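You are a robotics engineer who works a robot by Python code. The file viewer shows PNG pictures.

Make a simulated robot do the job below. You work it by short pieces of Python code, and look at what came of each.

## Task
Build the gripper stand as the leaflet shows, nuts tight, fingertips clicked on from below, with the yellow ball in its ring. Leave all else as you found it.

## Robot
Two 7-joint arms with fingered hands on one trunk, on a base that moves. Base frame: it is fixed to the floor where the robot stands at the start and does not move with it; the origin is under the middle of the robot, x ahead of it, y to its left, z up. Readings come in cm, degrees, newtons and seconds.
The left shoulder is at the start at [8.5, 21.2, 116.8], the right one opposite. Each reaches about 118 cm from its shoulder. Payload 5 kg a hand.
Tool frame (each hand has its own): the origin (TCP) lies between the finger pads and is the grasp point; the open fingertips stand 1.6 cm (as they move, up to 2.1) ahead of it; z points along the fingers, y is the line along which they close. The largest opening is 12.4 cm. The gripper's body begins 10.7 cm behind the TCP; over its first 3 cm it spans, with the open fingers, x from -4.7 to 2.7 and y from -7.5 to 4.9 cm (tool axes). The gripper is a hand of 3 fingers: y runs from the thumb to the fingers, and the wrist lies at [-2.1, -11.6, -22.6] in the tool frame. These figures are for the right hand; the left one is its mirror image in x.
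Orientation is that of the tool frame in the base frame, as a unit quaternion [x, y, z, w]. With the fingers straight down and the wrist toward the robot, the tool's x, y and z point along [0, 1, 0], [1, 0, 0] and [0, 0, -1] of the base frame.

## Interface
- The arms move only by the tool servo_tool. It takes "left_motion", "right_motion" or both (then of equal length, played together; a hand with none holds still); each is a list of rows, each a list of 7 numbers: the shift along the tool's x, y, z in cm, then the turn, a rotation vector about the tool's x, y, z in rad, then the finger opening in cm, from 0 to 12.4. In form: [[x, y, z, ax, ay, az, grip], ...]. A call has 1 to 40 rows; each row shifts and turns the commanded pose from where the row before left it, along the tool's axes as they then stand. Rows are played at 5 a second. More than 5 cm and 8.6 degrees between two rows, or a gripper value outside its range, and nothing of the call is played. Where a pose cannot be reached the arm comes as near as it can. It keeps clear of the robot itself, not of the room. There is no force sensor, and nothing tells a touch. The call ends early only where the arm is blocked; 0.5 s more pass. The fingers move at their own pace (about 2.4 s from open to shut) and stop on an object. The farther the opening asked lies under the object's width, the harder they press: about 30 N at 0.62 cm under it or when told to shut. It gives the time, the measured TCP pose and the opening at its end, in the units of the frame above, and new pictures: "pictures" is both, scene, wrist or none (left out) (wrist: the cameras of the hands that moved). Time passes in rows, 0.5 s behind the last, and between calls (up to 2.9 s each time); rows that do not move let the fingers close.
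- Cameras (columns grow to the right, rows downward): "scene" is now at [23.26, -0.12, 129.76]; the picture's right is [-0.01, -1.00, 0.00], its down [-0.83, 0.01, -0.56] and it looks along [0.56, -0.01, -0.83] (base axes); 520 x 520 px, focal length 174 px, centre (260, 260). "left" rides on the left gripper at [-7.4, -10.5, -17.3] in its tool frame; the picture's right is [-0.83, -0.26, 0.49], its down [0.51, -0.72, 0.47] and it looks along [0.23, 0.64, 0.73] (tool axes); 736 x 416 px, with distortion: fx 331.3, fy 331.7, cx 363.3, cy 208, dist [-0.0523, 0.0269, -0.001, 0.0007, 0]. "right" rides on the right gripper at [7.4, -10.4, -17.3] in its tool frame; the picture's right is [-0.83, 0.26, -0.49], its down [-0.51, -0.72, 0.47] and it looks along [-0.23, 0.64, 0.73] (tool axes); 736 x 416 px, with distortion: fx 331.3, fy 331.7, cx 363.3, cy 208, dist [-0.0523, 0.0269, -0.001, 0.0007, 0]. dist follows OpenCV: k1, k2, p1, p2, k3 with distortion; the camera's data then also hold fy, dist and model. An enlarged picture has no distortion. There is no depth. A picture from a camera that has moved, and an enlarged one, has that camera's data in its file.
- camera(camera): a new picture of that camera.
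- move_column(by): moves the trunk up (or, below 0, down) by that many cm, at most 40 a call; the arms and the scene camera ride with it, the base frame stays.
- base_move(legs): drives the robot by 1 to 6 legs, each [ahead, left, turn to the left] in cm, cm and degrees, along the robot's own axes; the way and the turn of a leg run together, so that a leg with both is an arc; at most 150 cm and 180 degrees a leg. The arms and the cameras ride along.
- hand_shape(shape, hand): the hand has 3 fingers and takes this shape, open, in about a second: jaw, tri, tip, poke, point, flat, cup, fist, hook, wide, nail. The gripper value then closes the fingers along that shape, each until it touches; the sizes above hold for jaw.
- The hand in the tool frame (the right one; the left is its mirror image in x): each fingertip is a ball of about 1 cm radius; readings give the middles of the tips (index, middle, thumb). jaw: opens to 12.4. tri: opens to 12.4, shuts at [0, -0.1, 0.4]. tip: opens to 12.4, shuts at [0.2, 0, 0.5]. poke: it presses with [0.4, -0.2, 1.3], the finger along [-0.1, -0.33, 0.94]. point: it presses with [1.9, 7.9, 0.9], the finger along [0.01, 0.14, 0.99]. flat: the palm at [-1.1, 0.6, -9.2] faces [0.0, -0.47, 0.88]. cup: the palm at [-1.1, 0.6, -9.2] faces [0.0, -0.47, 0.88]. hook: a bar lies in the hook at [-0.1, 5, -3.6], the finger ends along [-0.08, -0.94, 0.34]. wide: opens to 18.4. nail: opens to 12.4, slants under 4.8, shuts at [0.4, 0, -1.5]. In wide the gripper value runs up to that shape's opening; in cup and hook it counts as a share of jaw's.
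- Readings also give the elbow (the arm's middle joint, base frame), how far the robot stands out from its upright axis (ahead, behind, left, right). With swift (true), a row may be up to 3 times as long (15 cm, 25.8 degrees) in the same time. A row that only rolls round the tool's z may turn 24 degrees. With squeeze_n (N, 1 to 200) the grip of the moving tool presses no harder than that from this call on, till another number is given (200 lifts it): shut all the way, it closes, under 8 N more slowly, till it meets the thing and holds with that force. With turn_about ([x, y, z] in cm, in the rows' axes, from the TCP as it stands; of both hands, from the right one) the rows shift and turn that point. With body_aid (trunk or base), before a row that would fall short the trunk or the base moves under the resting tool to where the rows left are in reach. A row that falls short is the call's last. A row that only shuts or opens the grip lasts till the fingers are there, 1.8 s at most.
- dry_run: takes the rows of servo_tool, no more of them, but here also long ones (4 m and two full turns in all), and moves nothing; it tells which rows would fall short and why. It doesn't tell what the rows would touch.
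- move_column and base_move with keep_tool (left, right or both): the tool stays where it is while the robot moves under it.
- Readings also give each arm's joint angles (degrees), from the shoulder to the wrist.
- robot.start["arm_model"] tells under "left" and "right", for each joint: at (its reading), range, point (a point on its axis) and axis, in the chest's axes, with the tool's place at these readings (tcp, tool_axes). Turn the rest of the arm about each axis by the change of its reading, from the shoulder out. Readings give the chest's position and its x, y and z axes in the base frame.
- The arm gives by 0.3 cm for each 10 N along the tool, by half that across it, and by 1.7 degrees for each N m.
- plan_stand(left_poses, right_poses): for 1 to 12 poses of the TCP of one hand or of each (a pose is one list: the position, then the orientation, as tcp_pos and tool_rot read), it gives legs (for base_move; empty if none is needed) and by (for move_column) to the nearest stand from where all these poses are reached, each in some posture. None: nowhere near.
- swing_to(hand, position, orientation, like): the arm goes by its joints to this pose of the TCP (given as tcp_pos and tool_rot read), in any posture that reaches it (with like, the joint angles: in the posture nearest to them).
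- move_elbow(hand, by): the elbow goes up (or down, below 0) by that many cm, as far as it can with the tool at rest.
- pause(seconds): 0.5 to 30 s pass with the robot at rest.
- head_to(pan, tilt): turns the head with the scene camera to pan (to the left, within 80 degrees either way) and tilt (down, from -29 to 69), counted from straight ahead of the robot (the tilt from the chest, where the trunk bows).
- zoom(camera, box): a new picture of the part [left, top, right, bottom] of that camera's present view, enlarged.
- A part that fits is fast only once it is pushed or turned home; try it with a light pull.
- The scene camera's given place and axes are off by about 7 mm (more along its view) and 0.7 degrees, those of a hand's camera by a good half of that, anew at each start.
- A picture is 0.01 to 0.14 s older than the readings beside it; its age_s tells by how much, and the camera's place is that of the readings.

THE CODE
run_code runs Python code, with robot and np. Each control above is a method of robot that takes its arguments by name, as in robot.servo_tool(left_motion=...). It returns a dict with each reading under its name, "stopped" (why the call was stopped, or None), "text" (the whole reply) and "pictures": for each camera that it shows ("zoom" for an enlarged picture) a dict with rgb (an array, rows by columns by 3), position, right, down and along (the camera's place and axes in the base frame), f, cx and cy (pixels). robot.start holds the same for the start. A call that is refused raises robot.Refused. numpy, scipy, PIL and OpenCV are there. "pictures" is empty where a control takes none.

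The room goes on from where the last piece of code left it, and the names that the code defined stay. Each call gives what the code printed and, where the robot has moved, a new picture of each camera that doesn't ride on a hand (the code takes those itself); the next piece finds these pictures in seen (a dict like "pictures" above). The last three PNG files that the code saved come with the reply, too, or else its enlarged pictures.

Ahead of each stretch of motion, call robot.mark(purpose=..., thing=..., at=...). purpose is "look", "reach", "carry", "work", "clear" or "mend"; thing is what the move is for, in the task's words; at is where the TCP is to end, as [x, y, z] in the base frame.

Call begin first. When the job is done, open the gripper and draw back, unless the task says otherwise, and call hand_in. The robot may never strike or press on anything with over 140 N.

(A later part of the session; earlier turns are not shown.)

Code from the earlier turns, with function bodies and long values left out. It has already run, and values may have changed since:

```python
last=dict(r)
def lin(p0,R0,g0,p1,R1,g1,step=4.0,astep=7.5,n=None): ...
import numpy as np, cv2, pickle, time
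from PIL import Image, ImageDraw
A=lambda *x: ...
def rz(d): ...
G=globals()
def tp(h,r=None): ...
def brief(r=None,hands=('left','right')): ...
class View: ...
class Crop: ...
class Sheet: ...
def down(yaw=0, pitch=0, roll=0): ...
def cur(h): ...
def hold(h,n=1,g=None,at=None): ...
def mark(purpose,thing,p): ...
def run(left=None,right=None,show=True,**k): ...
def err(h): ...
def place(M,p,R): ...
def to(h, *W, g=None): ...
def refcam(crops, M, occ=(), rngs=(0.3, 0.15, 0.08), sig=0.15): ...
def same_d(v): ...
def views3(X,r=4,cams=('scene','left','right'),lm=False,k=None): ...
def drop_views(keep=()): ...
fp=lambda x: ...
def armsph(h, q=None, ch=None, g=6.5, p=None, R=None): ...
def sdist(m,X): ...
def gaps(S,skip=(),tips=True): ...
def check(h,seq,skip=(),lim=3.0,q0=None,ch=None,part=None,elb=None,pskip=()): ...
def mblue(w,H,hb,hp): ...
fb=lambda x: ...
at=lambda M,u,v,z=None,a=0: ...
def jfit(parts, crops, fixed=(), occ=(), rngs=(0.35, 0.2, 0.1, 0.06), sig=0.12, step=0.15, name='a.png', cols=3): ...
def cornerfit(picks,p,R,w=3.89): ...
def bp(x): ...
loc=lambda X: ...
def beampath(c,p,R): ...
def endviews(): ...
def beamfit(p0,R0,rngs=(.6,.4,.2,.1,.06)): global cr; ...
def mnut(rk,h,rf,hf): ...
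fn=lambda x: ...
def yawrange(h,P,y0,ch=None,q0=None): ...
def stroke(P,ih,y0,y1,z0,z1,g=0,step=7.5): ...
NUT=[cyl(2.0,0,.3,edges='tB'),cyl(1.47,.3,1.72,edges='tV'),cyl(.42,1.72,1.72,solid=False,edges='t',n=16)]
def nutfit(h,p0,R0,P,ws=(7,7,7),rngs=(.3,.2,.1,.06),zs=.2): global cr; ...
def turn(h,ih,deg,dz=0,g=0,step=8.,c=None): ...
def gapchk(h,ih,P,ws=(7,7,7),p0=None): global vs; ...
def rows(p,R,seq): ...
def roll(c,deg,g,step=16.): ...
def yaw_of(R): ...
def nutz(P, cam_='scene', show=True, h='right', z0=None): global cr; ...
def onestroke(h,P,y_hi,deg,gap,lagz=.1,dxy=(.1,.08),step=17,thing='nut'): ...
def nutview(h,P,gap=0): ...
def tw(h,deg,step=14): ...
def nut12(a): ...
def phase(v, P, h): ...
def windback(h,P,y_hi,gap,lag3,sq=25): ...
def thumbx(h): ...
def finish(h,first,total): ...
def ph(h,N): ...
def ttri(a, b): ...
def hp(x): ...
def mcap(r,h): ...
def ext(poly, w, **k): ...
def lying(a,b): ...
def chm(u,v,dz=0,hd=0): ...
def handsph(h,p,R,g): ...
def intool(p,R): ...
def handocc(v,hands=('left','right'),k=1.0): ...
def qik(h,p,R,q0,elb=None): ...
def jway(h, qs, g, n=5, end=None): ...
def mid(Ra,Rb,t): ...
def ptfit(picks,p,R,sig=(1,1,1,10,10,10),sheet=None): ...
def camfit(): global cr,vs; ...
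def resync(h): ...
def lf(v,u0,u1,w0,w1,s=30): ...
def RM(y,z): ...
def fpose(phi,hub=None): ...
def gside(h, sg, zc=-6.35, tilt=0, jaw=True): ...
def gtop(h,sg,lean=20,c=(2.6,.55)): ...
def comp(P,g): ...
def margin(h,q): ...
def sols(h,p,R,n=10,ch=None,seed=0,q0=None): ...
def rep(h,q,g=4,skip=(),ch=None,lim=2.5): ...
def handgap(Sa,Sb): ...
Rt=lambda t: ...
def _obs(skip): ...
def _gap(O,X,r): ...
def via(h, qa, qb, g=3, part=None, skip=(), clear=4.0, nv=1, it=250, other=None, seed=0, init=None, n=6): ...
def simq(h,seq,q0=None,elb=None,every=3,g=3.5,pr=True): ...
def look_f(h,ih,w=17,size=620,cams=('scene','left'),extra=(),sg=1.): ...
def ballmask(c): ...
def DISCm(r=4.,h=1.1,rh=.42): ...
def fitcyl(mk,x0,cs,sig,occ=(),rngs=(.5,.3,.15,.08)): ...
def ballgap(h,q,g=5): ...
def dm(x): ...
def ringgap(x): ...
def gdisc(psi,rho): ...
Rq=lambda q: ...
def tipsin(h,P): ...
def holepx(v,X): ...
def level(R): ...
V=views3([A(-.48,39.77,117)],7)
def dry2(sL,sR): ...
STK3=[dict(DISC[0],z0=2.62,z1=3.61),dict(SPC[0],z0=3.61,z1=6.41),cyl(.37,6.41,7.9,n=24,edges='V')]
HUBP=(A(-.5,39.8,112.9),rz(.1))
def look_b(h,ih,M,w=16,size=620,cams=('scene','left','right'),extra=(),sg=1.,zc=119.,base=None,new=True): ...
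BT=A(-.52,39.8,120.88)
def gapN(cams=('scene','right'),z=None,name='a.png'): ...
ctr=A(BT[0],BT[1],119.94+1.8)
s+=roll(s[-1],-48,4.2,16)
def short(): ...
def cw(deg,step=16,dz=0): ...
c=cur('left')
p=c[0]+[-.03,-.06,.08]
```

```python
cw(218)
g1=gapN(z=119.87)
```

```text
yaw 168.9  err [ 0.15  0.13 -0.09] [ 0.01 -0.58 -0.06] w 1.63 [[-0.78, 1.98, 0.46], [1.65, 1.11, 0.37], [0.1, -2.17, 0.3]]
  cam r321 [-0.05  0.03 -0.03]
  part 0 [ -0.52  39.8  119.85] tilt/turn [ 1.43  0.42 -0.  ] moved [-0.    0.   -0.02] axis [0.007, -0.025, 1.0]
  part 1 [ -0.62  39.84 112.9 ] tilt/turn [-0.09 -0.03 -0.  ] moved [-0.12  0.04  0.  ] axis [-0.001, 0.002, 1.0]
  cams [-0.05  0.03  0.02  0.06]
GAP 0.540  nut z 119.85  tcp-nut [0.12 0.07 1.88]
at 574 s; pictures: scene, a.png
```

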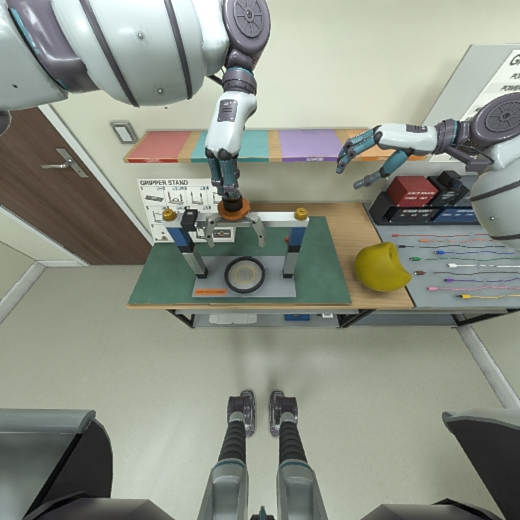

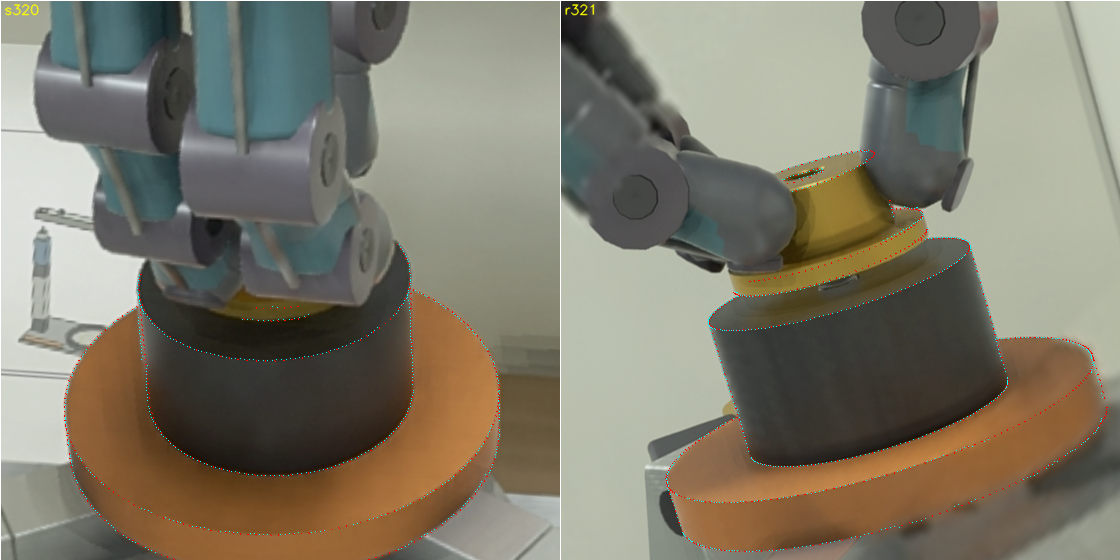

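```python
PS=A(-.52,39.81,119.31+1.54);gap=g1[0]
for k in range(3):
    r=windback('left',PS,72,gap-.03,(.06,.03,-.09),25)
    if short(): print('short');resync('left');break
    cw(263)
    g1=gapN(z=119.31+gap-.09);gap=g1[0]
    if abs(last['left_fingertips'][2][0])>.35 or gap<.15: break
```

```text
wound left None err [-0.05  0.1  -0.09] [-0.09  0.07  0.18] w 2.14 [[-0.76, 2.0, 0.5], [1.58, 1.85, 0.62], [-0.03, -2.29, 0.25]]
  yaw 169.0  err [ 0.18  0.14 -0.03] [-0.54 -0.23  0.04] w 1.81 [[-1.03, 1.91, 0.53], [1.69, 1.79, 0.51], [-0.07, -2.13, 0.37]]
  cam r323 [-0.03  0.1  -0.01]
  part 0 [ -0.57  39.79 119.76] tilt/turn [ 0.35 -0.4  -0.  ] moved [-0.05 -0.01 -0.  ] axis [-0.007, -0.006, 1.0]
  part 1 [ -0.54  39.82 112.9 ] tilt/turn [-0.03 -0.01 -0.  ] moved [-0.04  0.02 -0.  ] axis [-0.0, 0.001, 1.0]
  cams [-0.02  0.02 -0.    0.02]
GAP 0.453  nut z 119.76  tcp-nut [0.16 0.12 1.9 ]
  wound left None err [-0.12  0.06  0.04] [0.2  0.28 0.18] w 2.43 [[-0.88, 2.16, 0.48], [1.61, 1.78, 0.49], [0.08, -2.54, 0.34]]
  yaw 168.9  err [ 0.13  0.04 -0.07] [-0.29 -0.3  -0.11] w 2.01 [[-0.91, 1.88, 0.5], [1.51, 1.54, 0.43], [-0.11, -2.14, 0.33]]
  cam r325 [-0.06  0.12 -0.01]
  part 0 [ -0.48  39.79 119.66] tilt/turn [ 0.77 -0.1  -0.  ] moved [ 0.04 -0.01 -0.01] axis [-0.002, -0.013, 1.0]
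  part 1 [ -0.56  39.82 112.88] tilt/turn [-0.01 -0.02 -0.  ] moved [-0.06  0.02 -0.02] axis [-0.0, 0.0, 1.0]
  cams [-0.01 -0.01 -0.01  0.01]
GAP 0.369  nut z 119.66  tcp-nut [0.03 0.04 1.87]
  wound left None err [-0.07  0.09 -0.06] [0.16 0.02 0.29] w 1.89 [[-0.82, 1.92, 0.6], [1.6, 1.71, 0.51], [0.05, -2.4, 0.46]]
  yaw 168.9  err [ 0.15 -0.03 -0.07] [-0.02 -0.47 -0.06] w 1.7 [[-0.82, 1.92, 0.6], [1.57, 1.44, 0.46], [0.25, -2.29, 0.33]]
  cam r327 [ 0.2   0.04 -0.01]
  part 0 [ -0.51  39.82 119.56] tilt/turn [ 1.13  0.31 -0.  ] moved [ 0.01  0.02 -0.02] axis [0.005, -0.02, 1.0]
  part 1 [ -0.57  39.84 112.89] tilt/turn [-0.06  0.08 -0.  ] moved [-0.07  0.04 -0.01] axis [0.001, 0.001, 1.0]
  cams [-0.03  0.01 -0.02  0.04]
GAP 0.268  nut z 119.56  tcp-nut [ 0.08 -0.07  1.89]
at 605 s; pictures: scene, a.png
```

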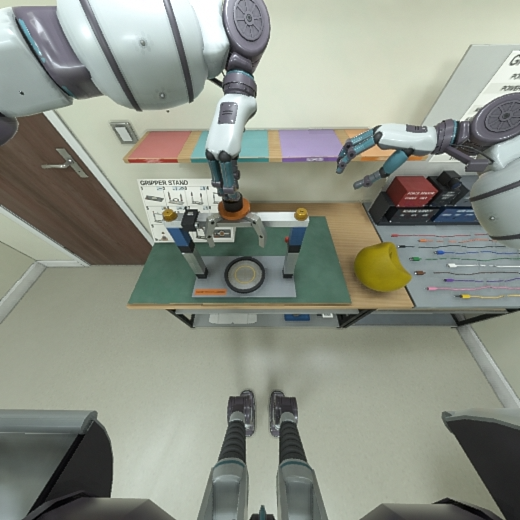

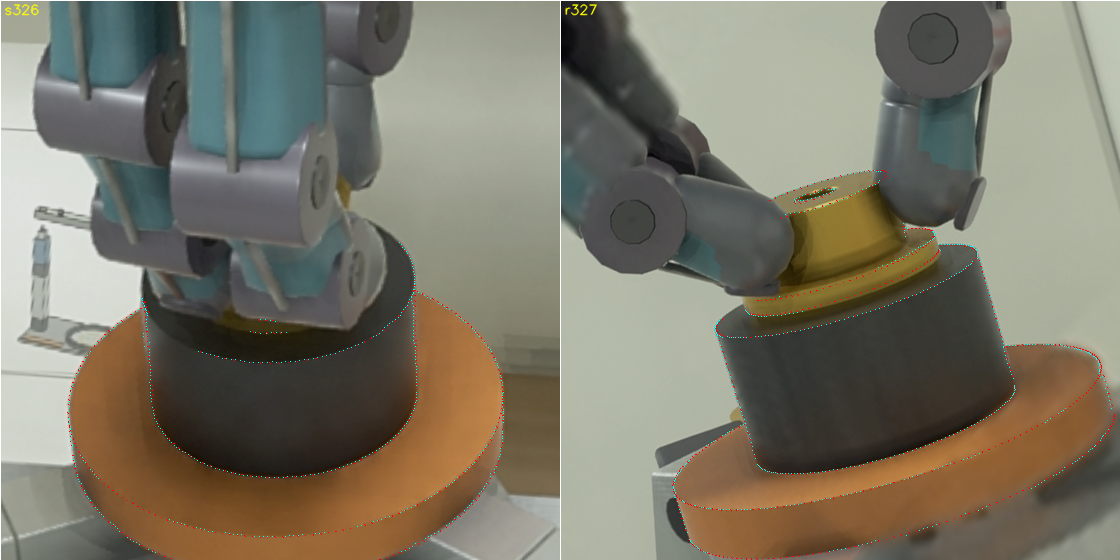

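```python
def thx(): return last['left_fingertips'][2][0]
r=windback('left',PS,72,gap-.03,(.04,.04,-.07),25);cw(263)
g1=gapN(z=119.31+gap-.09);gap=g1[0]
assert not short() and abs(thx())<.4
r=windback('left',PS,72,gap-.03,(.04,.04,-.07),25);cw(150)
if abs(thx())<.35: cw(113)
g1=gapN(z=119.31+gap-.09);gap=g1[0]
```

```text
wound left None err [ 0.06 -0.18 -0.1 ] [0.07 0.09 0.18] w 2.3 [[-0.83, 2.03, 0.42], [1.66, 1.83, 0.52], [-0.02, -2.24, 0.28]]
  yaw 169.2  err [ 0.22 -0.03 -0.06] [ 0.12 -0.56  0.15] w 1.88 [[-0.75, 2.18, 0.52], [1.62, 1.37, 0.37], [-0.02, -2.11, 0.29]]
  cam r329 [0.04 0.2  0.03]
  part 0 [ -0.51  39.73 119.47] tilt/turn [ 1.47  0.54 -0.  ] moved [ 0.01 -0.07 -0.02] axis [0.009, -0.026, 1.0]
  part 1 [ -0.58  39.77 112.88] tilt/turn [ 0.18  0.05 -0.  ] moved [-0.08 -0.03 -0.02] axis [0.001, -0.003, 1.0]
  cams [ 0.02  0.04  0.02 -0.06]
GAP 0.178  nut z 119.47  tcp-nut [0.17 0.01 1.87]
  wound left None err [ 0.   -0.12  0.07] [ 0.25 -0.04  0.4 ] w 1.99 [[-0.97, 2.07, 0.53], [1.57, 1.81, 0.47], [0.02, -2.22, 0.42]]
  yaw -77.8  err [ 0.03  0.05 -0.02] [ 0.38 -0.27  0.2 ] w 1.99 [[-0.89, 2.15, 0.38], [1.57, 1.46, 0.34], [-0.01, -2.12, 0.35]]
  yaw 169.0  err [ 0.19  0.08 -0.03] [-0.15 -0.38  0.04] w 1.9 [[-0.8, 2.19, 0.44], [1.57, 1.46, 0.34], [-0.01, -2.12, 0.35]]
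  cam r331 [-0.14  0.13  0.02]
  part 0 [ -0.55  39.76 119.39] tilt/turn [ 0.19 -0.32 -0.  ] moved [-0.03 -0.04 -0.01] axis [-0.006, -0.003, 1.0]
  part 1 [ -0.52  39.77 112.89] tilt/turn [ 0.1  -0.01 -0.  ] moved [-0.02 -0.03 -0.01] axis [-0.0, -0.002, 1.0]
  cams [ 0.02  0.02  0.01 -0.04]
GAP 0.091  nut z 119.39  tcp-nut [0.18 0.09 1.89]
at 627 s; pictures: scene, a.png
```

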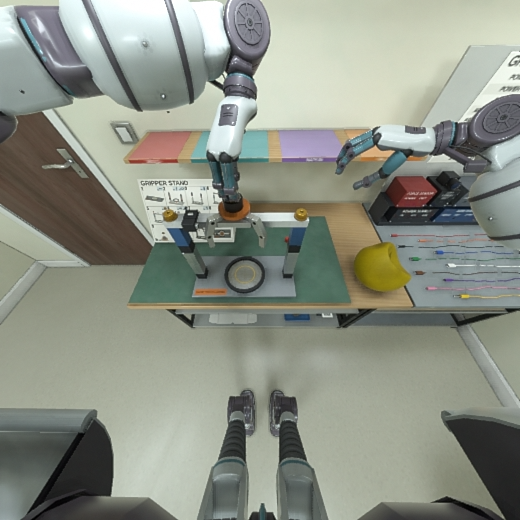

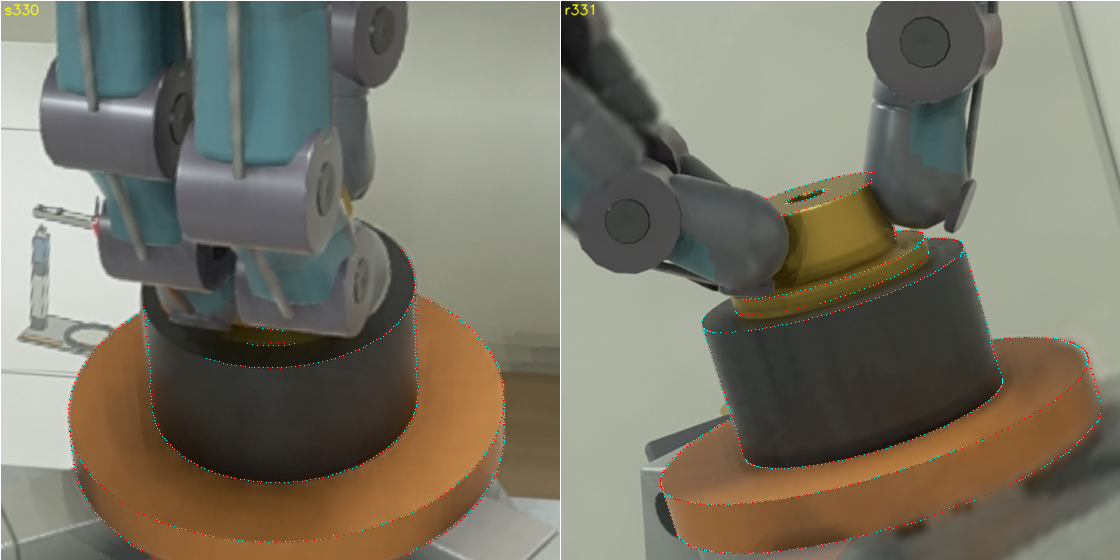

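```python
r=windback('left',PS,72,.03,(.04,.0,-.04),35);cw(140);tot=140
while tot<262 and abs(thx())<.4 and not short() and abs(err('left')[1][2])<.9:
    d=min(24.6,263-tot);cw(d,13);tot+=d
print(tot);g1=gapN(z=119.32);gap=g1[0]
```

```text
wound left None err [ 0.05 -0.05 -0.02] [-0.25  0.04  0.29] w 2.13 [[-0.88, 2.01, 0.61], [1.57, 1.85, 0.67], [-0.08, -2.22, 0.28]]
  yaw -67.6  err [-0.02  0.2  -0.05] [ 0.34 -0.46  0.45] w 1.89 [[-0.7, 2.16, 0.48], [1.5, 0.88, 0.26], [-0.45, -2.04, 0.27]]
140
  cam r333 [-0.    0.17  0.04]
  part 0 [ -0.5   39.7  119.35] tilt/turn [ 0.34  1.18 -0.  ] moved [ 0.02 -0.1   0.03] axis [0.021, -0.006, 1.0]
  part 1 [ -0.47  39.73 112.89] tilt/turn [ 0.37  0.06 -0.  ] moved [ 0.03 -0.07 -0.01] axis [0.001, -0.006, 1.0]
  cams [ 0.05  0.01  0.01 -0.12]
GAP 0.050  nut z 119.35  tcp-nut [-0.08  0.31  1.76]
at 637 s; pictures: scene, a.png
```

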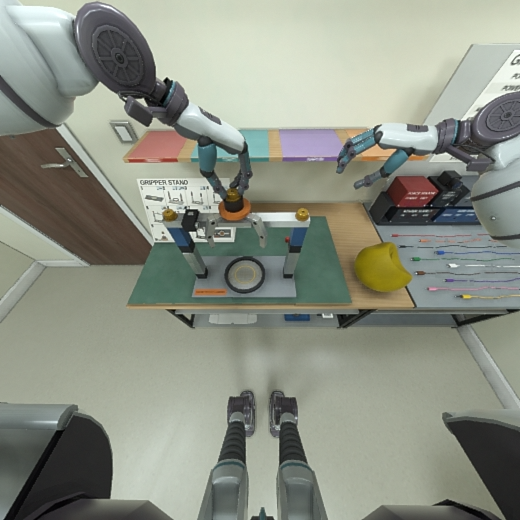

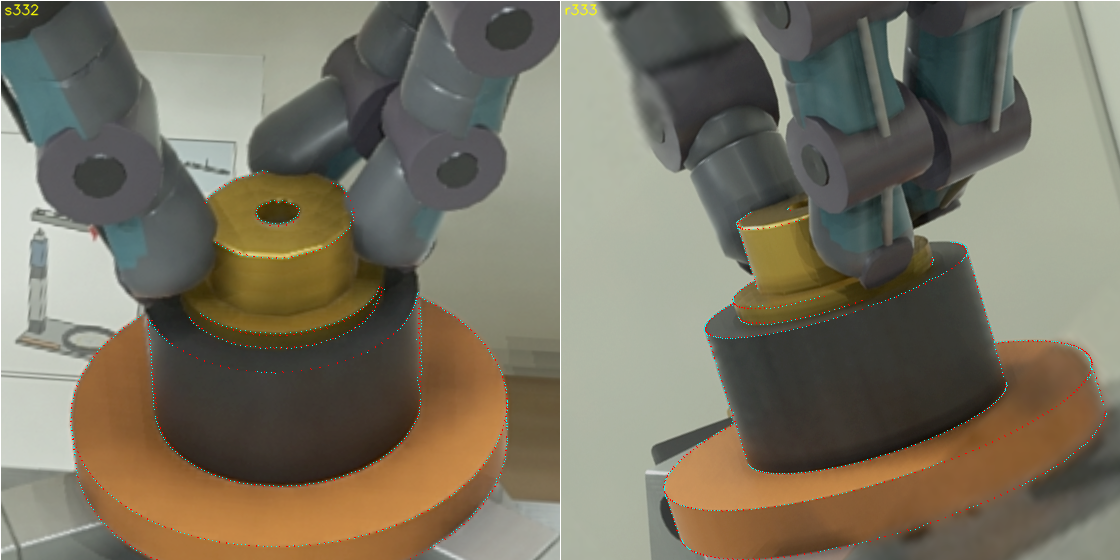

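```python
PN=A(-.52,39.8,119.35)
def nph():
    v=View('scene');same_d(v);v.look([PN+[0,0,1]],3);a0,c_=phase(v,PN,'left');return a0,c_
cs=[];a0,c_=nph();cs.append(c_)
c=cur('left');R_=down(-50);p=PN+[0,0,1.72]-A(.0,.12,-.04)+R_.apply([-.15,0,0])
run(left=hold('left',2,4.0)+lin(c[0],c[1],4.,p,R_,4.,n=3),show=False);print(err('left'),last['left_width'])
a1,c_=nph();cs.append(c_)
run(left=hold('left',3,0.),squeeze_n=35,show=False);print(err('left'),last['left_width'],last['left_fingertips'])
a2,c_=nph();cs.append(c_)
cw(12,8);a3,c_=nph();cs.append(c_)
sh=Sheet(cs,4)
```

```text
phase 18.3 contrast 1.04 [ -0.47  39.7  119.35]
(array([ 0.07, -0.03, -0.09]), array([ 0.3 , -0.39,  0.47])) 4.24
  phase 15.3 contrast 1.06 [ -0.48  39.94 119.35]
(array([ 0.13, -0.03, -0.12]), array([ 0.62, -0.54,  0.39])) 2.2 [[-0.86, 1.87, 0.41], [1.53, 2.14, 0.55], [-0.13, -2.08, 0.32]]
  phase 20.5 contrast 1.03 [ -0.49  39.95 119.35]
  yaw -61.3  err [-0.01  0.08 -0.02] [ 0.53 -0.24  0.71] w 1.99 [[-0.98, 1.78, 0.42], [1.7, 2.02, 0.53], [-0.51, -2.14, 0.3]]
  phase 18.5 contrast 1.05 [ -0.5   39.93 119.35]
at 642 s; pictures: scene, a.png
```

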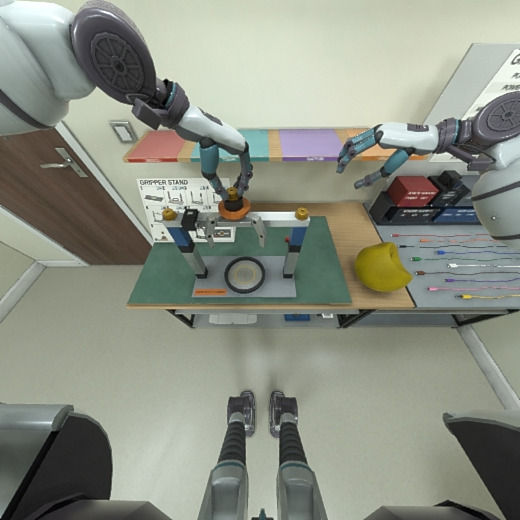

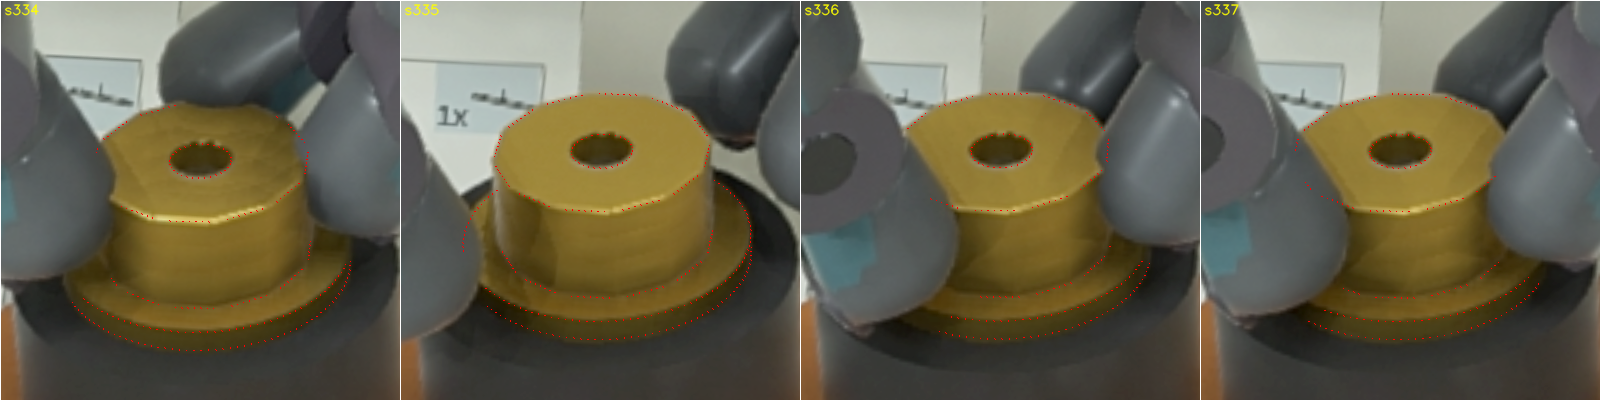

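```python
import inspect
import glob,os
import re,ast
SRC={}
for f in ['lib.py']+['lib%d.py'%i for i in range(2,25)]:
    if os.path.exists(f):
        t=open(f).read()
        for nd in ast.parse(t).body:
            if isinstance(nd,(ast.FunctionDef,ast.ClassDef)): SRC[nd.name]=(f,ast.get_source_segment(t,nd))
print({k:v[0][3:-3] for k,v in SRC.items()})
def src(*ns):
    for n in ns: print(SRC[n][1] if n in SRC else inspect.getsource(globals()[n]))
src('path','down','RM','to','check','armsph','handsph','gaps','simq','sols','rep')
```

```text
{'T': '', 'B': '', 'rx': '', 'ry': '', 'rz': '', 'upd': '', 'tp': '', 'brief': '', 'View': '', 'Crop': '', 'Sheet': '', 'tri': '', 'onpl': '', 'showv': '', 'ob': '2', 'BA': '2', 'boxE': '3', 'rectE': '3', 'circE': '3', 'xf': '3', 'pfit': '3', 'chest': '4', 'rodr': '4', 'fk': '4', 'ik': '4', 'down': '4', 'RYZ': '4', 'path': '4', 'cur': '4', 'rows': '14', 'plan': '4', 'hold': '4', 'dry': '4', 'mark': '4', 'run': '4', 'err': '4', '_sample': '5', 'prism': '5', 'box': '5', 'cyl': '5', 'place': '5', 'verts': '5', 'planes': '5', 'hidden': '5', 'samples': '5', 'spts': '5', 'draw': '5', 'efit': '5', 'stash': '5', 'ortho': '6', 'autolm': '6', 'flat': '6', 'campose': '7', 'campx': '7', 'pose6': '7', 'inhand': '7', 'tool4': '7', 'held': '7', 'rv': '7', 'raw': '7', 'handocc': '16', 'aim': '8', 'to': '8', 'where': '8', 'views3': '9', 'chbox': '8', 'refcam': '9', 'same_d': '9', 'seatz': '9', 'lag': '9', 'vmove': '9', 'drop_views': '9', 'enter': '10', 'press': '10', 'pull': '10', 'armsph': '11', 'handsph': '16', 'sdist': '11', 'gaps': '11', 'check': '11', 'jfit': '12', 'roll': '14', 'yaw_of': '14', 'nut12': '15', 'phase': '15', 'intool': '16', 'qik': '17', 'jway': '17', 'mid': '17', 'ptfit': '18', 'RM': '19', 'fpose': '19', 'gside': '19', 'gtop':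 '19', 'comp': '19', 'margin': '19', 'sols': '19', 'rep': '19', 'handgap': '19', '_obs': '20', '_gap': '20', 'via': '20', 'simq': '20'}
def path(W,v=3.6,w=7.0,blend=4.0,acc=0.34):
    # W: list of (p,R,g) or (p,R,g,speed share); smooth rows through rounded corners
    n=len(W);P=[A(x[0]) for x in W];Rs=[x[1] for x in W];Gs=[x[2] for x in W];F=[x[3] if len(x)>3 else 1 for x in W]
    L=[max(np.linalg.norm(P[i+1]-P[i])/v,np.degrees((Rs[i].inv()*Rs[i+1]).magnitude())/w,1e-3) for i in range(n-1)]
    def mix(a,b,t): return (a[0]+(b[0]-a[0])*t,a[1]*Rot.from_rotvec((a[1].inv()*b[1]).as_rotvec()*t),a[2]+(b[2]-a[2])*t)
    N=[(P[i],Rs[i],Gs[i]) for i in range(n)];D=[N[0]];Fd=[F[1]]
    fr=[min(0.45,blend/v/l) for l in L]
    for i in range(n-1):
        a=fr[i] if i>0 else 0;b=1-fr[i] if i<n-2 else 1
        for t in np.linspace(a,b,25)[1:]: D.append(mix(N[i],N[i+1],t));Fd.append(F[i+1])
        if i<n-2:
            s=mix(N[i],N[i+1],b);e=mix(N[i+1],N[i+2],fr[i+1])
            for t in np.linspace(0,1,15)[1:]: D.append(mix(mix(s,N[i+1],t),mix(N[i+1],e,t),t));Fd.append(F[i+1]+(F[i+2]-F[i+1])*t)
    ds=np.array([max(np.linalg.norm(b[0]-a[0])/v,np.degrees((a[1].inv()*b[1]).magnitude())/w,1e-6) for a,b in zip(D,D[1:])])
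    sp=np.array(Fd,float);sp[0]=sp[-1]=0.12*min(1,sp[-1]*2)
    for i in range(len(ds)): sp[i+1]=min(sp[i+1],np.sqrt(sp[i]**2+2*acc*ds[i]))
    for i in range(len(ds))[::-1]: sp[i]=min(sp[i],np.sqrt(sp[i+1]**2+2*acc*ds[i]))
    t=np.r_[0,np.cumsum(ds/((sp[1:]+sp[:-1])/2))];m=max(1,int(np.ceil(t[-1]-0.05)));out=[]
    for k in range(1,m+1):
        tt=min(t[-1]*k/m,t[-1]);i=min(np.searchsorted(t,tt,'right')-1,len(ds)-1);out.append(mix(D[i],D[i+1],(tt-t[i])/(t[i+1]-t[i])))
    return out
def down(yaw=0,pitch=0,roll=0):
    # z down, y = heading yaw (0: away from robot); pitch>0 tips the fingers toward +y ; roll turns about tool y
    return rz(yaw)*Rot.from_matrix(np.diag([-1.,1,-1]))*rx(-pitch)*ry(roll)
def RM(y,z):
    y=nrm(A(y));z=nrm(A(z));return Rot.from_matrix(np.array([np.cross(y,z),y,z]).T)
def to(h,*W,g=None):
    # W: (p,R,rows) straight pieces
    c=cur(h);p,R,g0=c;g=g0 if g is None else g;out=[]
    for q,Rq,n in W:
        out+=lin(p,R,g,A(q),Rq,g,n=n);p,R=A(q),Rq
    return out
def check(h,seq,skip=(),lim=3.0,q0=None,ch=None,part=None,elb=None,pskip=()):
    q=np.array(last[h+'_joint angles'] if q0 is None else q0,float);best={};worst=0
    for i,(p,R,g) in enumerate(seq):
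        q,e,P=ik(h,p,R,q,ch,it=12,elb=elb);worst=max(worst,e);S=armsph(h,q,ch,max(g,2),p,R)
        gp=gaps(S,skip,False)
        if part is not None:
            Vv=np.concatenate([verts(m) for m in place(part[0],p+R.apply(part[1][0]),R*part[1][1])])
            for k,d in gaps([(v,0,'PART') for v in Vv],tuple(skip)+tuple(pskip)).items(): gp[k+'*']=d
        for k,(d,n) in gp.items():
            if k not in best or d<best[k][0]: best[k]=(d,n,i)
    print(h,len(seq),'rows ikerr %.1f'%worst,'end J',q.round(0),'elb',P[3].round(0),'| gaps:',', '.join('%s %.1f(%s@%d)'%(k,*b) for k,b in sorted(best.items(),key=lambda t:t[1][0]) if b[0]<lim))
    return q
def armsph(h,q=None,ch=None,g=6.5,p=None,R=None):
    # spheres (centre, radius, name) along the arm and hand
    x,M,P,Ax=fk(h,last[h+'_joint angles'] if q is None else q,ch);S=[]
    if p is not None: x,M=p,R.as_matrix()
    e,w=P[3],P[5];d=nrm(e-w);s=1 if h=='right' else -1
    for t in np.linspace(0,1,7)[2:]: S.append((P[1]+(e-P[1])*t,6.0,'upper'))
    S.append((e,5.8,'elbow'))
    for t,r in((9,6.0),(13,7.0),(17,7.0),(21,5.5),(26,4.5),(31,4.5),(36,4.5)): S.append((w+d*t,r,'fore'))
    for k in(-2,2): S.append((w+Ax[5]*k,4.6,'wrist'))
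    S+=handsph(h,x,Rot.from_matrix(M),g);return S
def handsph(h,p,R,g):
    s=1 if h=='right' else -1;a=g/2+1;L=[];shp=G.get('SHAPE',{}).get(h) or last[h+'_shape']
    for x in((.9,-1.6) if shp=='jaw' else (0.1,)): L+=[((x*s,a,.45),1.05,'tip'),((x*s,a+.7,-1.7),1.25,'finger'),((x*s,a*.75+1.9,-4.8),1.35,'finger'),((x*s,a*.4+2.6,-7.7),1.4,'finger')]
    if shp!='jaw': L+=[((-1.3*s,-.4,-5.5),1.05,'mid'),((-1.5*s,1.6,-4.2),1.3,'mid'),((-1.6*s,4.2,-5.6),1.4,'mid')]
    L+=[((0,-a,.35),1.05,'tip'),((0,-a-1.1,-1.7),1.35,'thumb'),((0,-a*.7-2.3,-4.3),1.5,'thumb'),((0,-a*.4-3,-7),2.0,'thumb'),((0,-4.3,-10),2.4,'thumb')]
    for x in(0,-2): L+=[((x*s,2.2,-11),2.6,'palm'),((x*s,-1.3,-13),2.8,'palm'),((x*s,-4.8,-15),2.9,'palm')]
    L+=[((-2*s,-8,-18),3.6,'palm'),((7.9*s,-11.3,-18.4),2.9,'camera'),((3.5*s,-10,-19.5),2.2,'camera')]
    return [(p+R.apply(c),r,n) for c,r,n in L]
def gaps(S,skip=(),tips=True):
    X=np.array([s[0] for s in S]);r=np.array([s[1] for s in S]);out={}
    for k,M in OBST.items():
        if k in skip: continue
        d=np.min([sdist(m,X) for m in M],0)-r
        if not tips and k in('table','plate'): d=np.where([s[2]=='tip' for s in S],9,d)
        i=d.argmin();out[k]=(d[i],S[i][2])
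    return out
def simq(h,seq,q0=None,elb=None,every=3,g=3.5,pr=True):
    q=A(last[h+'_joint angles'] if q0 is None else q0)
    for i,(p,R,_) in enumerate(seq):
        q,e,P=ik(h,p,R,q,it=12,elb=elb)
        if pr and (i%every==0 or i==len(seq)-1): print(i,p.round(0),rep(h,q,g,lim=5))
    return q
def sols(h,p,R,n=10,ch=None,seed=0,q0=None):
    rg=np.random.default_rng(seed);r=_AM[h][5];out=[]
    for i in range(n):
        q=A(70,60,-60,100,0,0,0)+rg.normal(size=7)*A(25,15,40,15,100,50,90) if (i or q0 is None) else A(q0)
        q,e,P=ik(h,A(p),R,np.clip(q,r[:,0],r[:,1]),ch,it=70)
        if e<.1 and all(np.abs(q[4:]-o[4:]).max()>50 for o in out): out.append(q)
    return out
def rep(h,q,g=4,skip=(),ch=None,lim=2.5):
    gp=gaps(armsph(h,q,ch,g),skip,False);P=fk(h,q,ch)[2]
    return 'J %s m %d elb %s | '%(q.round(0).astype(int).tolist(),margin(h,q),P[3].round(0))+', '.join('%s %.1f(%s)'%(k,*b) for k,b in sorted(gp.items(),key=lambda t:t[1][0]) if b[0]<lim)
at 642 s; pictures: none, as the robot has not moved
```

```python
brief()
print(last['left_fingertips'],last['left_width'],last['left_joint angles'])
V=views3([A(-0.5,39.8,117)],8)
sh=Sheet([Crop(v,A(-0.5,39.8,116),26,(560,560),gamma=.8) for v in V],3,'a.png')
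Image.fromarray(V[0].p['rgb']).resize((1040,1040),Image.LANCZOS).save('b.png')
Image.fromarray(np.concatenate([V[1].p['rgb'],V[2].p['rgb']],0)).save('c.png')
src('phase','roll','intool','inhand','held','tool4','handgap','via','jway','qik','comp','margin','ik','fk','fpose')
```

```text
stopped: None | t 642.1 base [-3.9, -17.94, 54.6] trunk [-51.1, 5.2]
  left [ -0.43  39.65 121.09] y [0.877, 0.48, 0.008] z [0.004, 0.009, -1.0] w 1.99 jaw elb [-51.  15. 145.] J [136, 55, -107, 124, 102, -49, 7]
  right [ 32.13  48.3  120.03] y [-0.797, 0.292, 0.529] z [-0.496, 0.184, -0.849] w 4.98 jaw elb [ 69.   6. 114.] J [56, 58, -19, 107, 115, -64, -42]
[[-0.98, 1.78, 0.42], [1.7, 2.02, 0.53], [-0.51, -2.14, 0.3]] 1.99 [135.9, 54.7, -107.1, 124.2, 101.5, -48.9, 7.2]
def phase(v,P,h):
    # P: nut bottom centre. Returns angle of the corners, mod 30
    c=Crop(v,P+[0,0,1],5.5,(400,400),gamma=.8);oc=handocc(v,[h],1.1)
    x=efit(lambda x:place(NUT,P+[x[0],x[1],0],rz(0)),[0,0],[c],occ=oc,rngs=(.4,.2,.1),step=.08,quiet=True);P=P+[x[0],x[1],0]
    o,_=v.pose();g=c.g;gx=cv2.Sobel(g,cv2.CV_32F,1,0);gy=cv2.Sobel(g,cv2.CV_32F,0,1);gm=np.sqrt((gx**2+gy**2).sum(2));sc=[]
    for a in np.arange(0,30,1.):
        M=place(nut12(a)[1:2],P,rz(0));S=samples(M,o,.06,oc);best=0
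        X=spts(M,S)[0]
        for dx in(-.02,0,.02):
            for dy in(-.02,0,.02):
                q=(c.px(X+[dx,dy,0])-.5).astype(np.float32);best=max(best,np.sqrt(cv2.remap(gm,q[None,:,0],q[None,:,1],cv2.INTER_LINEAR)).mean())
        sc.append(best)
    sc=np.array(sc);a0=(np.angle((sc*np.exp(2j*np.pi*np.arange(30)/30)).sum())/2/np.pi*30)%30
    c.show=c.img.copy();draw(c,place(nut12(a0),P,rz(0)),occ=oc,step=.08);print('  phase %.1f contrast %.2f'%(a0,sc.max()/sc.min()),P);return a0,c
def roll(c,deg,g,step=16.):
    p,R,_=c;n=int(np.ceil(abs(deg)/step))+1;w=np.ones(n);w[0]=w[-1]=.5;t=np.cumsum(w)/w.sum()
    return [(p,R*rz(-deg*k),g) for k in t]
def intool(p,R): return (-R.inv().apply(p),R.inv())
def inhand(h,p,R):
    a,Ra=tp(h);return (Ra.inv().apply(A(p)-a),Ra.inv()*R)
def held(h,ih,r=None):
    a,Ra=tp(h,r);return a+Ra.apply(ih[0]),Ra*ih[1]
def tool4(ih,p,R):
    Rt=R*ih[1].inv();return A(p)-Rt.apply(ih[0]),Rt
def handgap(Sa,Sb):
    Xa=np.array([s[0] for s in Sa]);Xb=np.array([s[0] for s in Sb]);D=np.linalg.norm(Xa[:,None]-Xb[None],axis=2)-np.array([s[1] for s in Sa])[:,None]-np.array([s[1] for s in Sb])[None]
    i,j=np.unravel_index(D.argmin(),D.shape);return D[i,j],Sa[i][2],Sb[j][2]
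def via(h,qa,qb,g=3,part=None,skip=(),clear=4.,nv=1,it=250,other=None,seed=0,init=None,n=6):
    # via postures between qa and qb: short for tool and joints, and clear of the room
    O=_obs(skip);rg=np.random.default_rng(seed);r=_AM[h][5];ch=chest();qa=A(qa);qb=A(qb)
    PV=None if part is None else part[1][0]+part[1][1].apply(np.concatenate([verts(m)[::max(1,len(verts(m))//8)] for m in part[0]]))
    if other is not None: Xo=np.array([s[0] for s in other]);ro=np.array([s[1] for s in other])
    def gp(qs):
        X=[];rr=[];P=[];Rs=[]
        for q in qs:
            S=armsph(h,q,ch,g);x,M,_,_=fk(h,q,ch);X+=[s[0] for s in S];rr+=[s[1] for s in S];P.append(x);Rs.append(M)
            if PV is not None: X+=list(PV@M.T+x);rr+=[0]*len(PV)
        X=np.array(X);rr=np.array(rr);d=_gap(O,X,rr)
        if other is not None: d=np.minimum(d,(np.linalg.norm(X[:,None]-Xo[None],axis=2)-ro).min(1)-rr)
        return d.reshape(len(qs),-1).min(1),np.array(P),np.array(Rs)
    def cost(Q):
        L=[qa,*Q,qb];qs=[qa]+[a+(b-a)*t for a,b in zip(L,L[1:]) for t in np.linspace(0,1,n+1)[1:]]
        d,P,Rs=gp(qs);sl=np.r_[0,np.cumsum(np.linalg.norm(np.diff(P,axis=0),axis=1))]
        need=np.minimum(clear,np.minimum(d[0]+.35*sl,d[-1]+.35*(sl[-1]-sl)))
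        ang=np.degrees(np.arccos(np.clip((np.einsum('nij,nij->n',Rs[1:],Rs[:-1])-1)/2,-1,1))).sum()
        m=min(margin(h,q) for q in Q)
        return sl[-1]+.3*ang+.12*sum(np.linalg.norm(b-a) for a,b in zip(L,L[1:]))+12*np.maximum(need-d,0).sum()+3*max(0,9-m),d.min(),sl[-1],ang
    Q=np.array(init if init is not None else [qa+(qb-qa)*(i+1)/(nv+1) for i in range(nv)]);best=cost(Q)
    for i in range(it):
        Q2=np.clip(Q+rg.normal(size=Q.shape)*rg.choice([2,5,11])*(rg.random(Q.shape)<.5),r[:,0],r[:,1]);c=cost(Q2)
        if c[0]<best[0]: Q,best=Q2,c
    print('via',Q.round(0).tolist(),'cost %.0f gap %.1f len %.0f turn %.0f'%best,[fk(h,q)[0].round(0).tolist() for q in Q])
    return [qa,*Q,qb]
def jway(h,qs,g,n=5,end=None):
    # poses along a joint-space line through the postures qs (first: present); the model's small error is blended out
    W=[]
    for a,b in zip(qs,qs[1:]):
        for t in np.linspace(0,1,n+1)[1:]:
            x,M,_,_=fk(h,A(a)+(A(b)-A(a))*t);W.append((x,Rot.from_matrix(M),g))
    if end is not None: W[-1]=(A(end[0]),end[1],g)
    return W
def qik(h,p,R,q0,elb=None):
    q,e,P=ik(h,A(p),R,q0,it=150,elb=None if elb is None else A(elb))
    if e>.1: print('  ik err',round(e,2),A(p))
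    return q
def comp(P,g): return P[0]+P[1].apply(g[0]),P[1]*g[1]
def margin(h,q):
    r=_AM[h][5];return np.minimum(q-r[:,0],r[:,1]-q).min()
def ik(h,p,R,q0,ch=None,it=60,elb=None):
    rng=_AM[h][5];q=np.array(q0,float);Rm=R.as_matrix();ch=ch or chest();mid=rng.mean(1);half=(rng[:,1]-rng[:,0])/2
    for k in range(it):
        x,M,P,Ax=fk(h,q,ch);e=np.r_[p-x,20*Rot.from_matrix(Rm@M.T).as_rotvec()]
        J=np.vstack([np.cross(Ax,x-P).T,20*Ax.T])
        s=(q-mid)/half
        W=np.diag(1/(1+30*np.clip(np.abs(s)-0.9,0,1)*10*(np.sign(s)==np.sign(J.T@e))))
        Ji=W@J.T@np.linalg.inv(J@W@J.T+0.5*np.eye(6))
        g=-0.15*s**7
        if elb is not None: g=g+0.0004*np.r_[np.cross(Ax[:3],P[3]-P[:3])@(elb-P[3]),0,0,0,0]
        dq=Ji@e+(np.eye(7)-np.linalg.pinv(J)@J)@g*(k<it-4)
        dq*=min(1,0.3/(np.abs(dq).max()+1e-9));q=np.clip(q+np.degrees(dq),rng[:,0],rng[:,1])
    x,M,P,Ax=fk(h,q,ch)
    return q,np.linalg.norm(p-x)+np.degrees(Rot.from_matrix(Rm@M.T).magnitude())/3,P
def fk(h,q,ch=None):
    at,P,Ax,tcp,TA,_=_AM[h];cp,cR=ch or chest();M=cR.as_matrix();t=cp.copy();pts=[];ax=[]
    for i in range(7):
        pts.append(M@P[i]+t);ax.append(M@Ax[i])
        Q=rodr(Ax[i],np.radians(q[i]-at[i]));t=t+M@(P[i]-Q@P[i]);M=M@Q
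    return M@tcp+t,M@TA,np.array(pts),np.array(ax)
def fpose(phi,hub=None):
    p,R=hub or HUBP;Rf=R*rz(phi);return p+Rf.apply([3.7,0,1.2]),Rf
at 642 s; pictures: a.png, b.png, c.png
```

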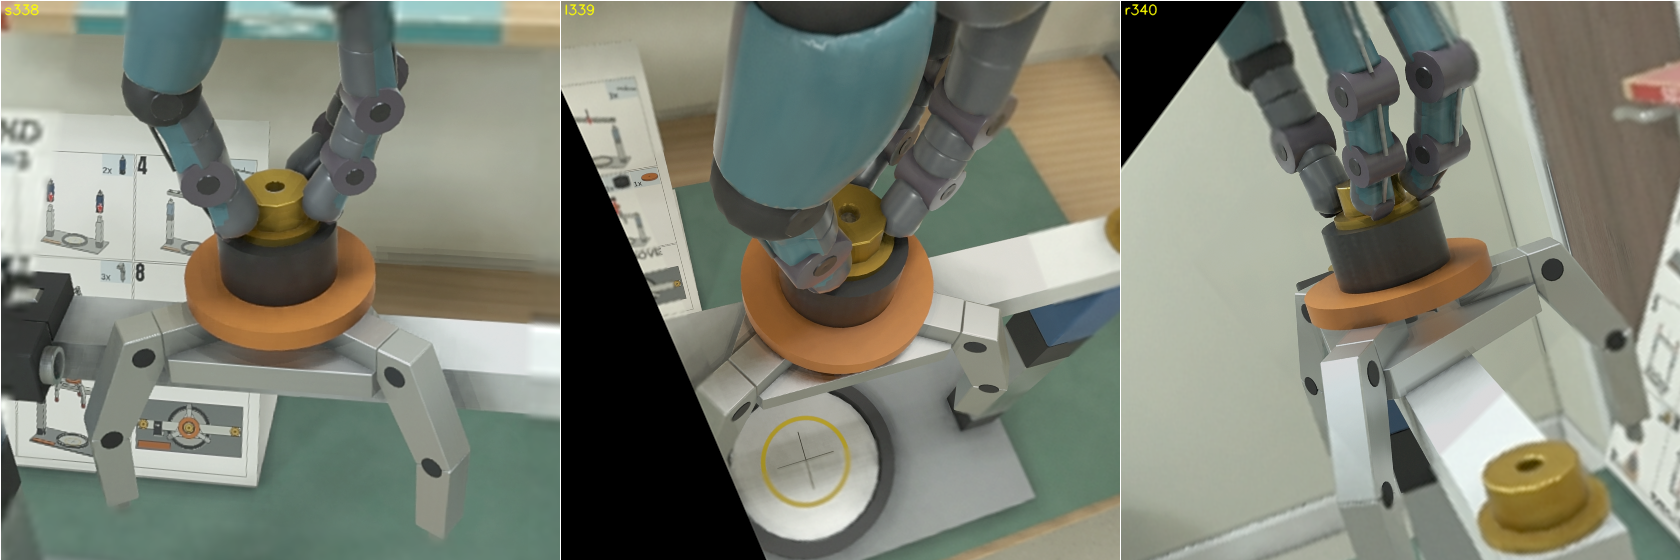

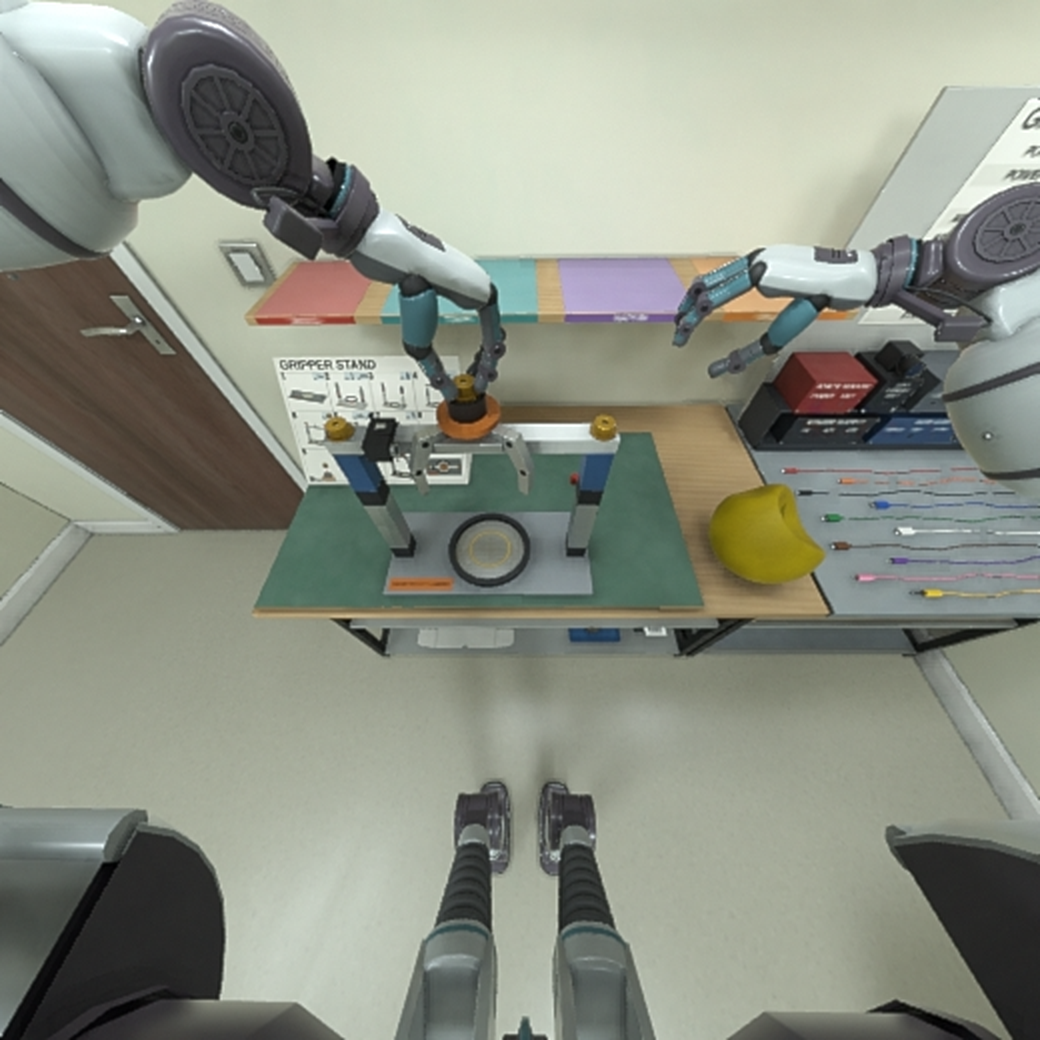

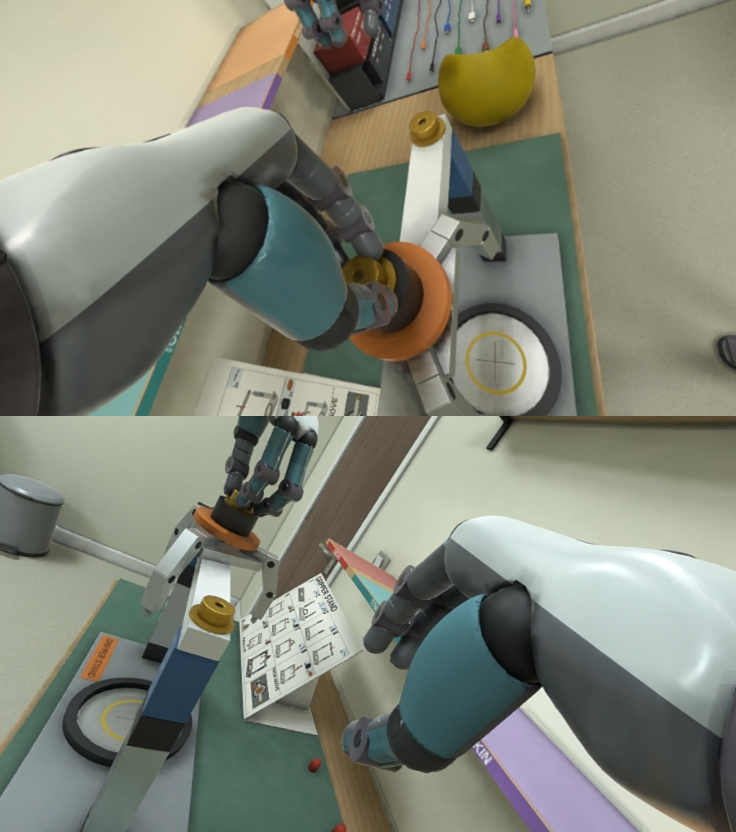

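```python
a0,c0=nph()
v0=c0.v
mark('work','centre nut',cur('left')[0])
cw(7,8)
a1,c1=nph()
ca=Crop(v0,PN+[0,0,.5],9,(700,700),gamma=.8);cb=Crop(c1.v,PN+[0,0,.5],9,(700,700),gamma=.8)
sh=Sheet([ca,cb],2,'a.png')
print([f for f in os.listdir('.') if f.endswith('png')])
```

```text
phase 18.3 contrast 1.05 [ -0.5   39.93 119.35]
  yaw -68.1  err [ 0.03  0.1  -0.02] [ 0.31 -0.57  0.88] w 1.99 [[-0.77, 1.8, 0.51], [1.54, 1.97, 0.47], [-0.51, -2.14, 0.3]]
  phase 10.4 contrast 1.04 [ -0.49  39.95 119.35]
['s3.png', 'r.png', 'a.png', 'c.png', 'l.png', 'z.png', 'b.png']
at 643 s; pictures: scene, a.png
```

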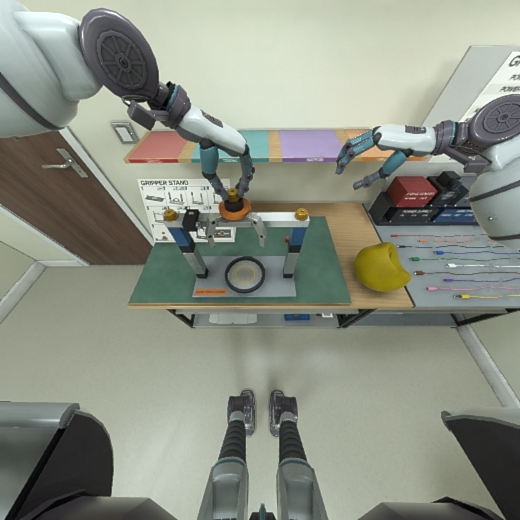

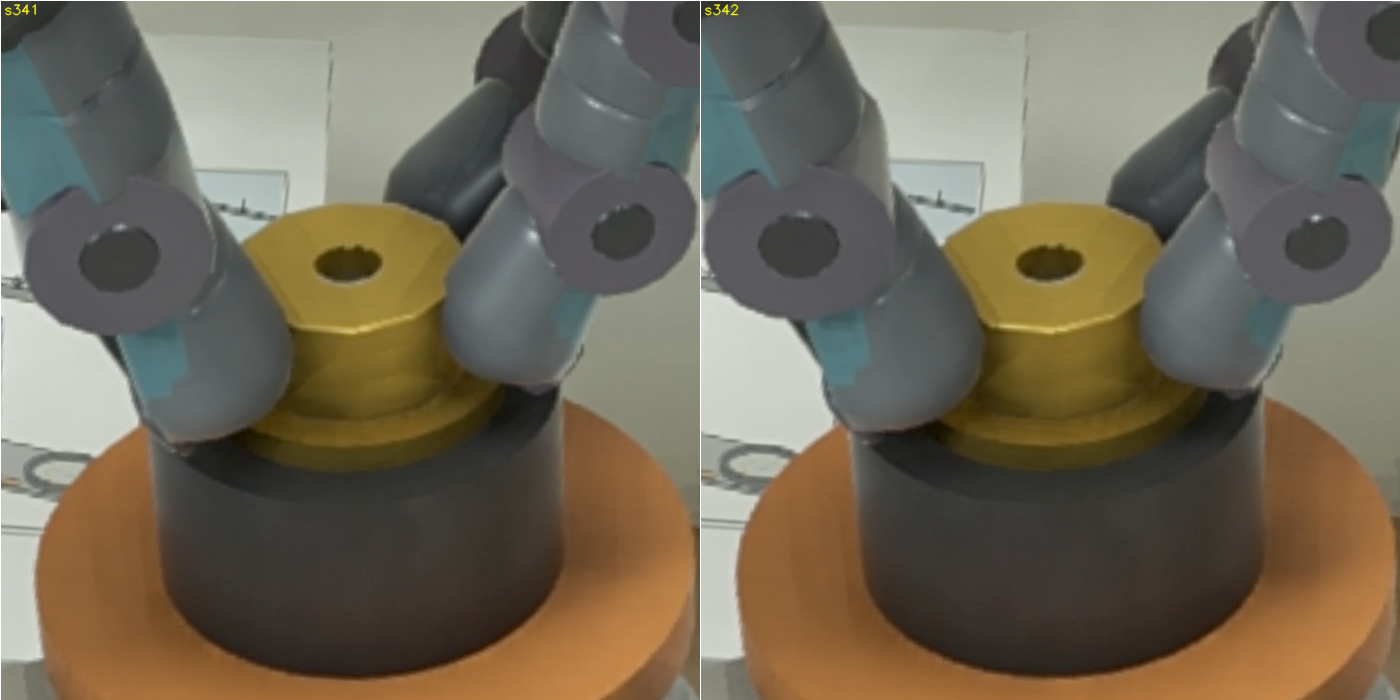

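```python
cw(7,8)
a2,c2=nph()
cc=Crop(c2.v,PN+[0,0,.5],9,(700,700),gamma=.8)
sh=Sheet([cb,cc],2,'a.png')
```

```text
yaw -75.3  err [-0.02  0.1  -0.02] [ 0.35 -0.37  0.68] w 1.99 [[-0.77, 1.8, 0.51], [1.54, 1.97, 0.47], [-0.45, -2.11, 0.33]]
  phase 6.1 contrast 1.05 [ -0.49  39.92 119.35]
at 644 s; pictures: scene, a.png
```

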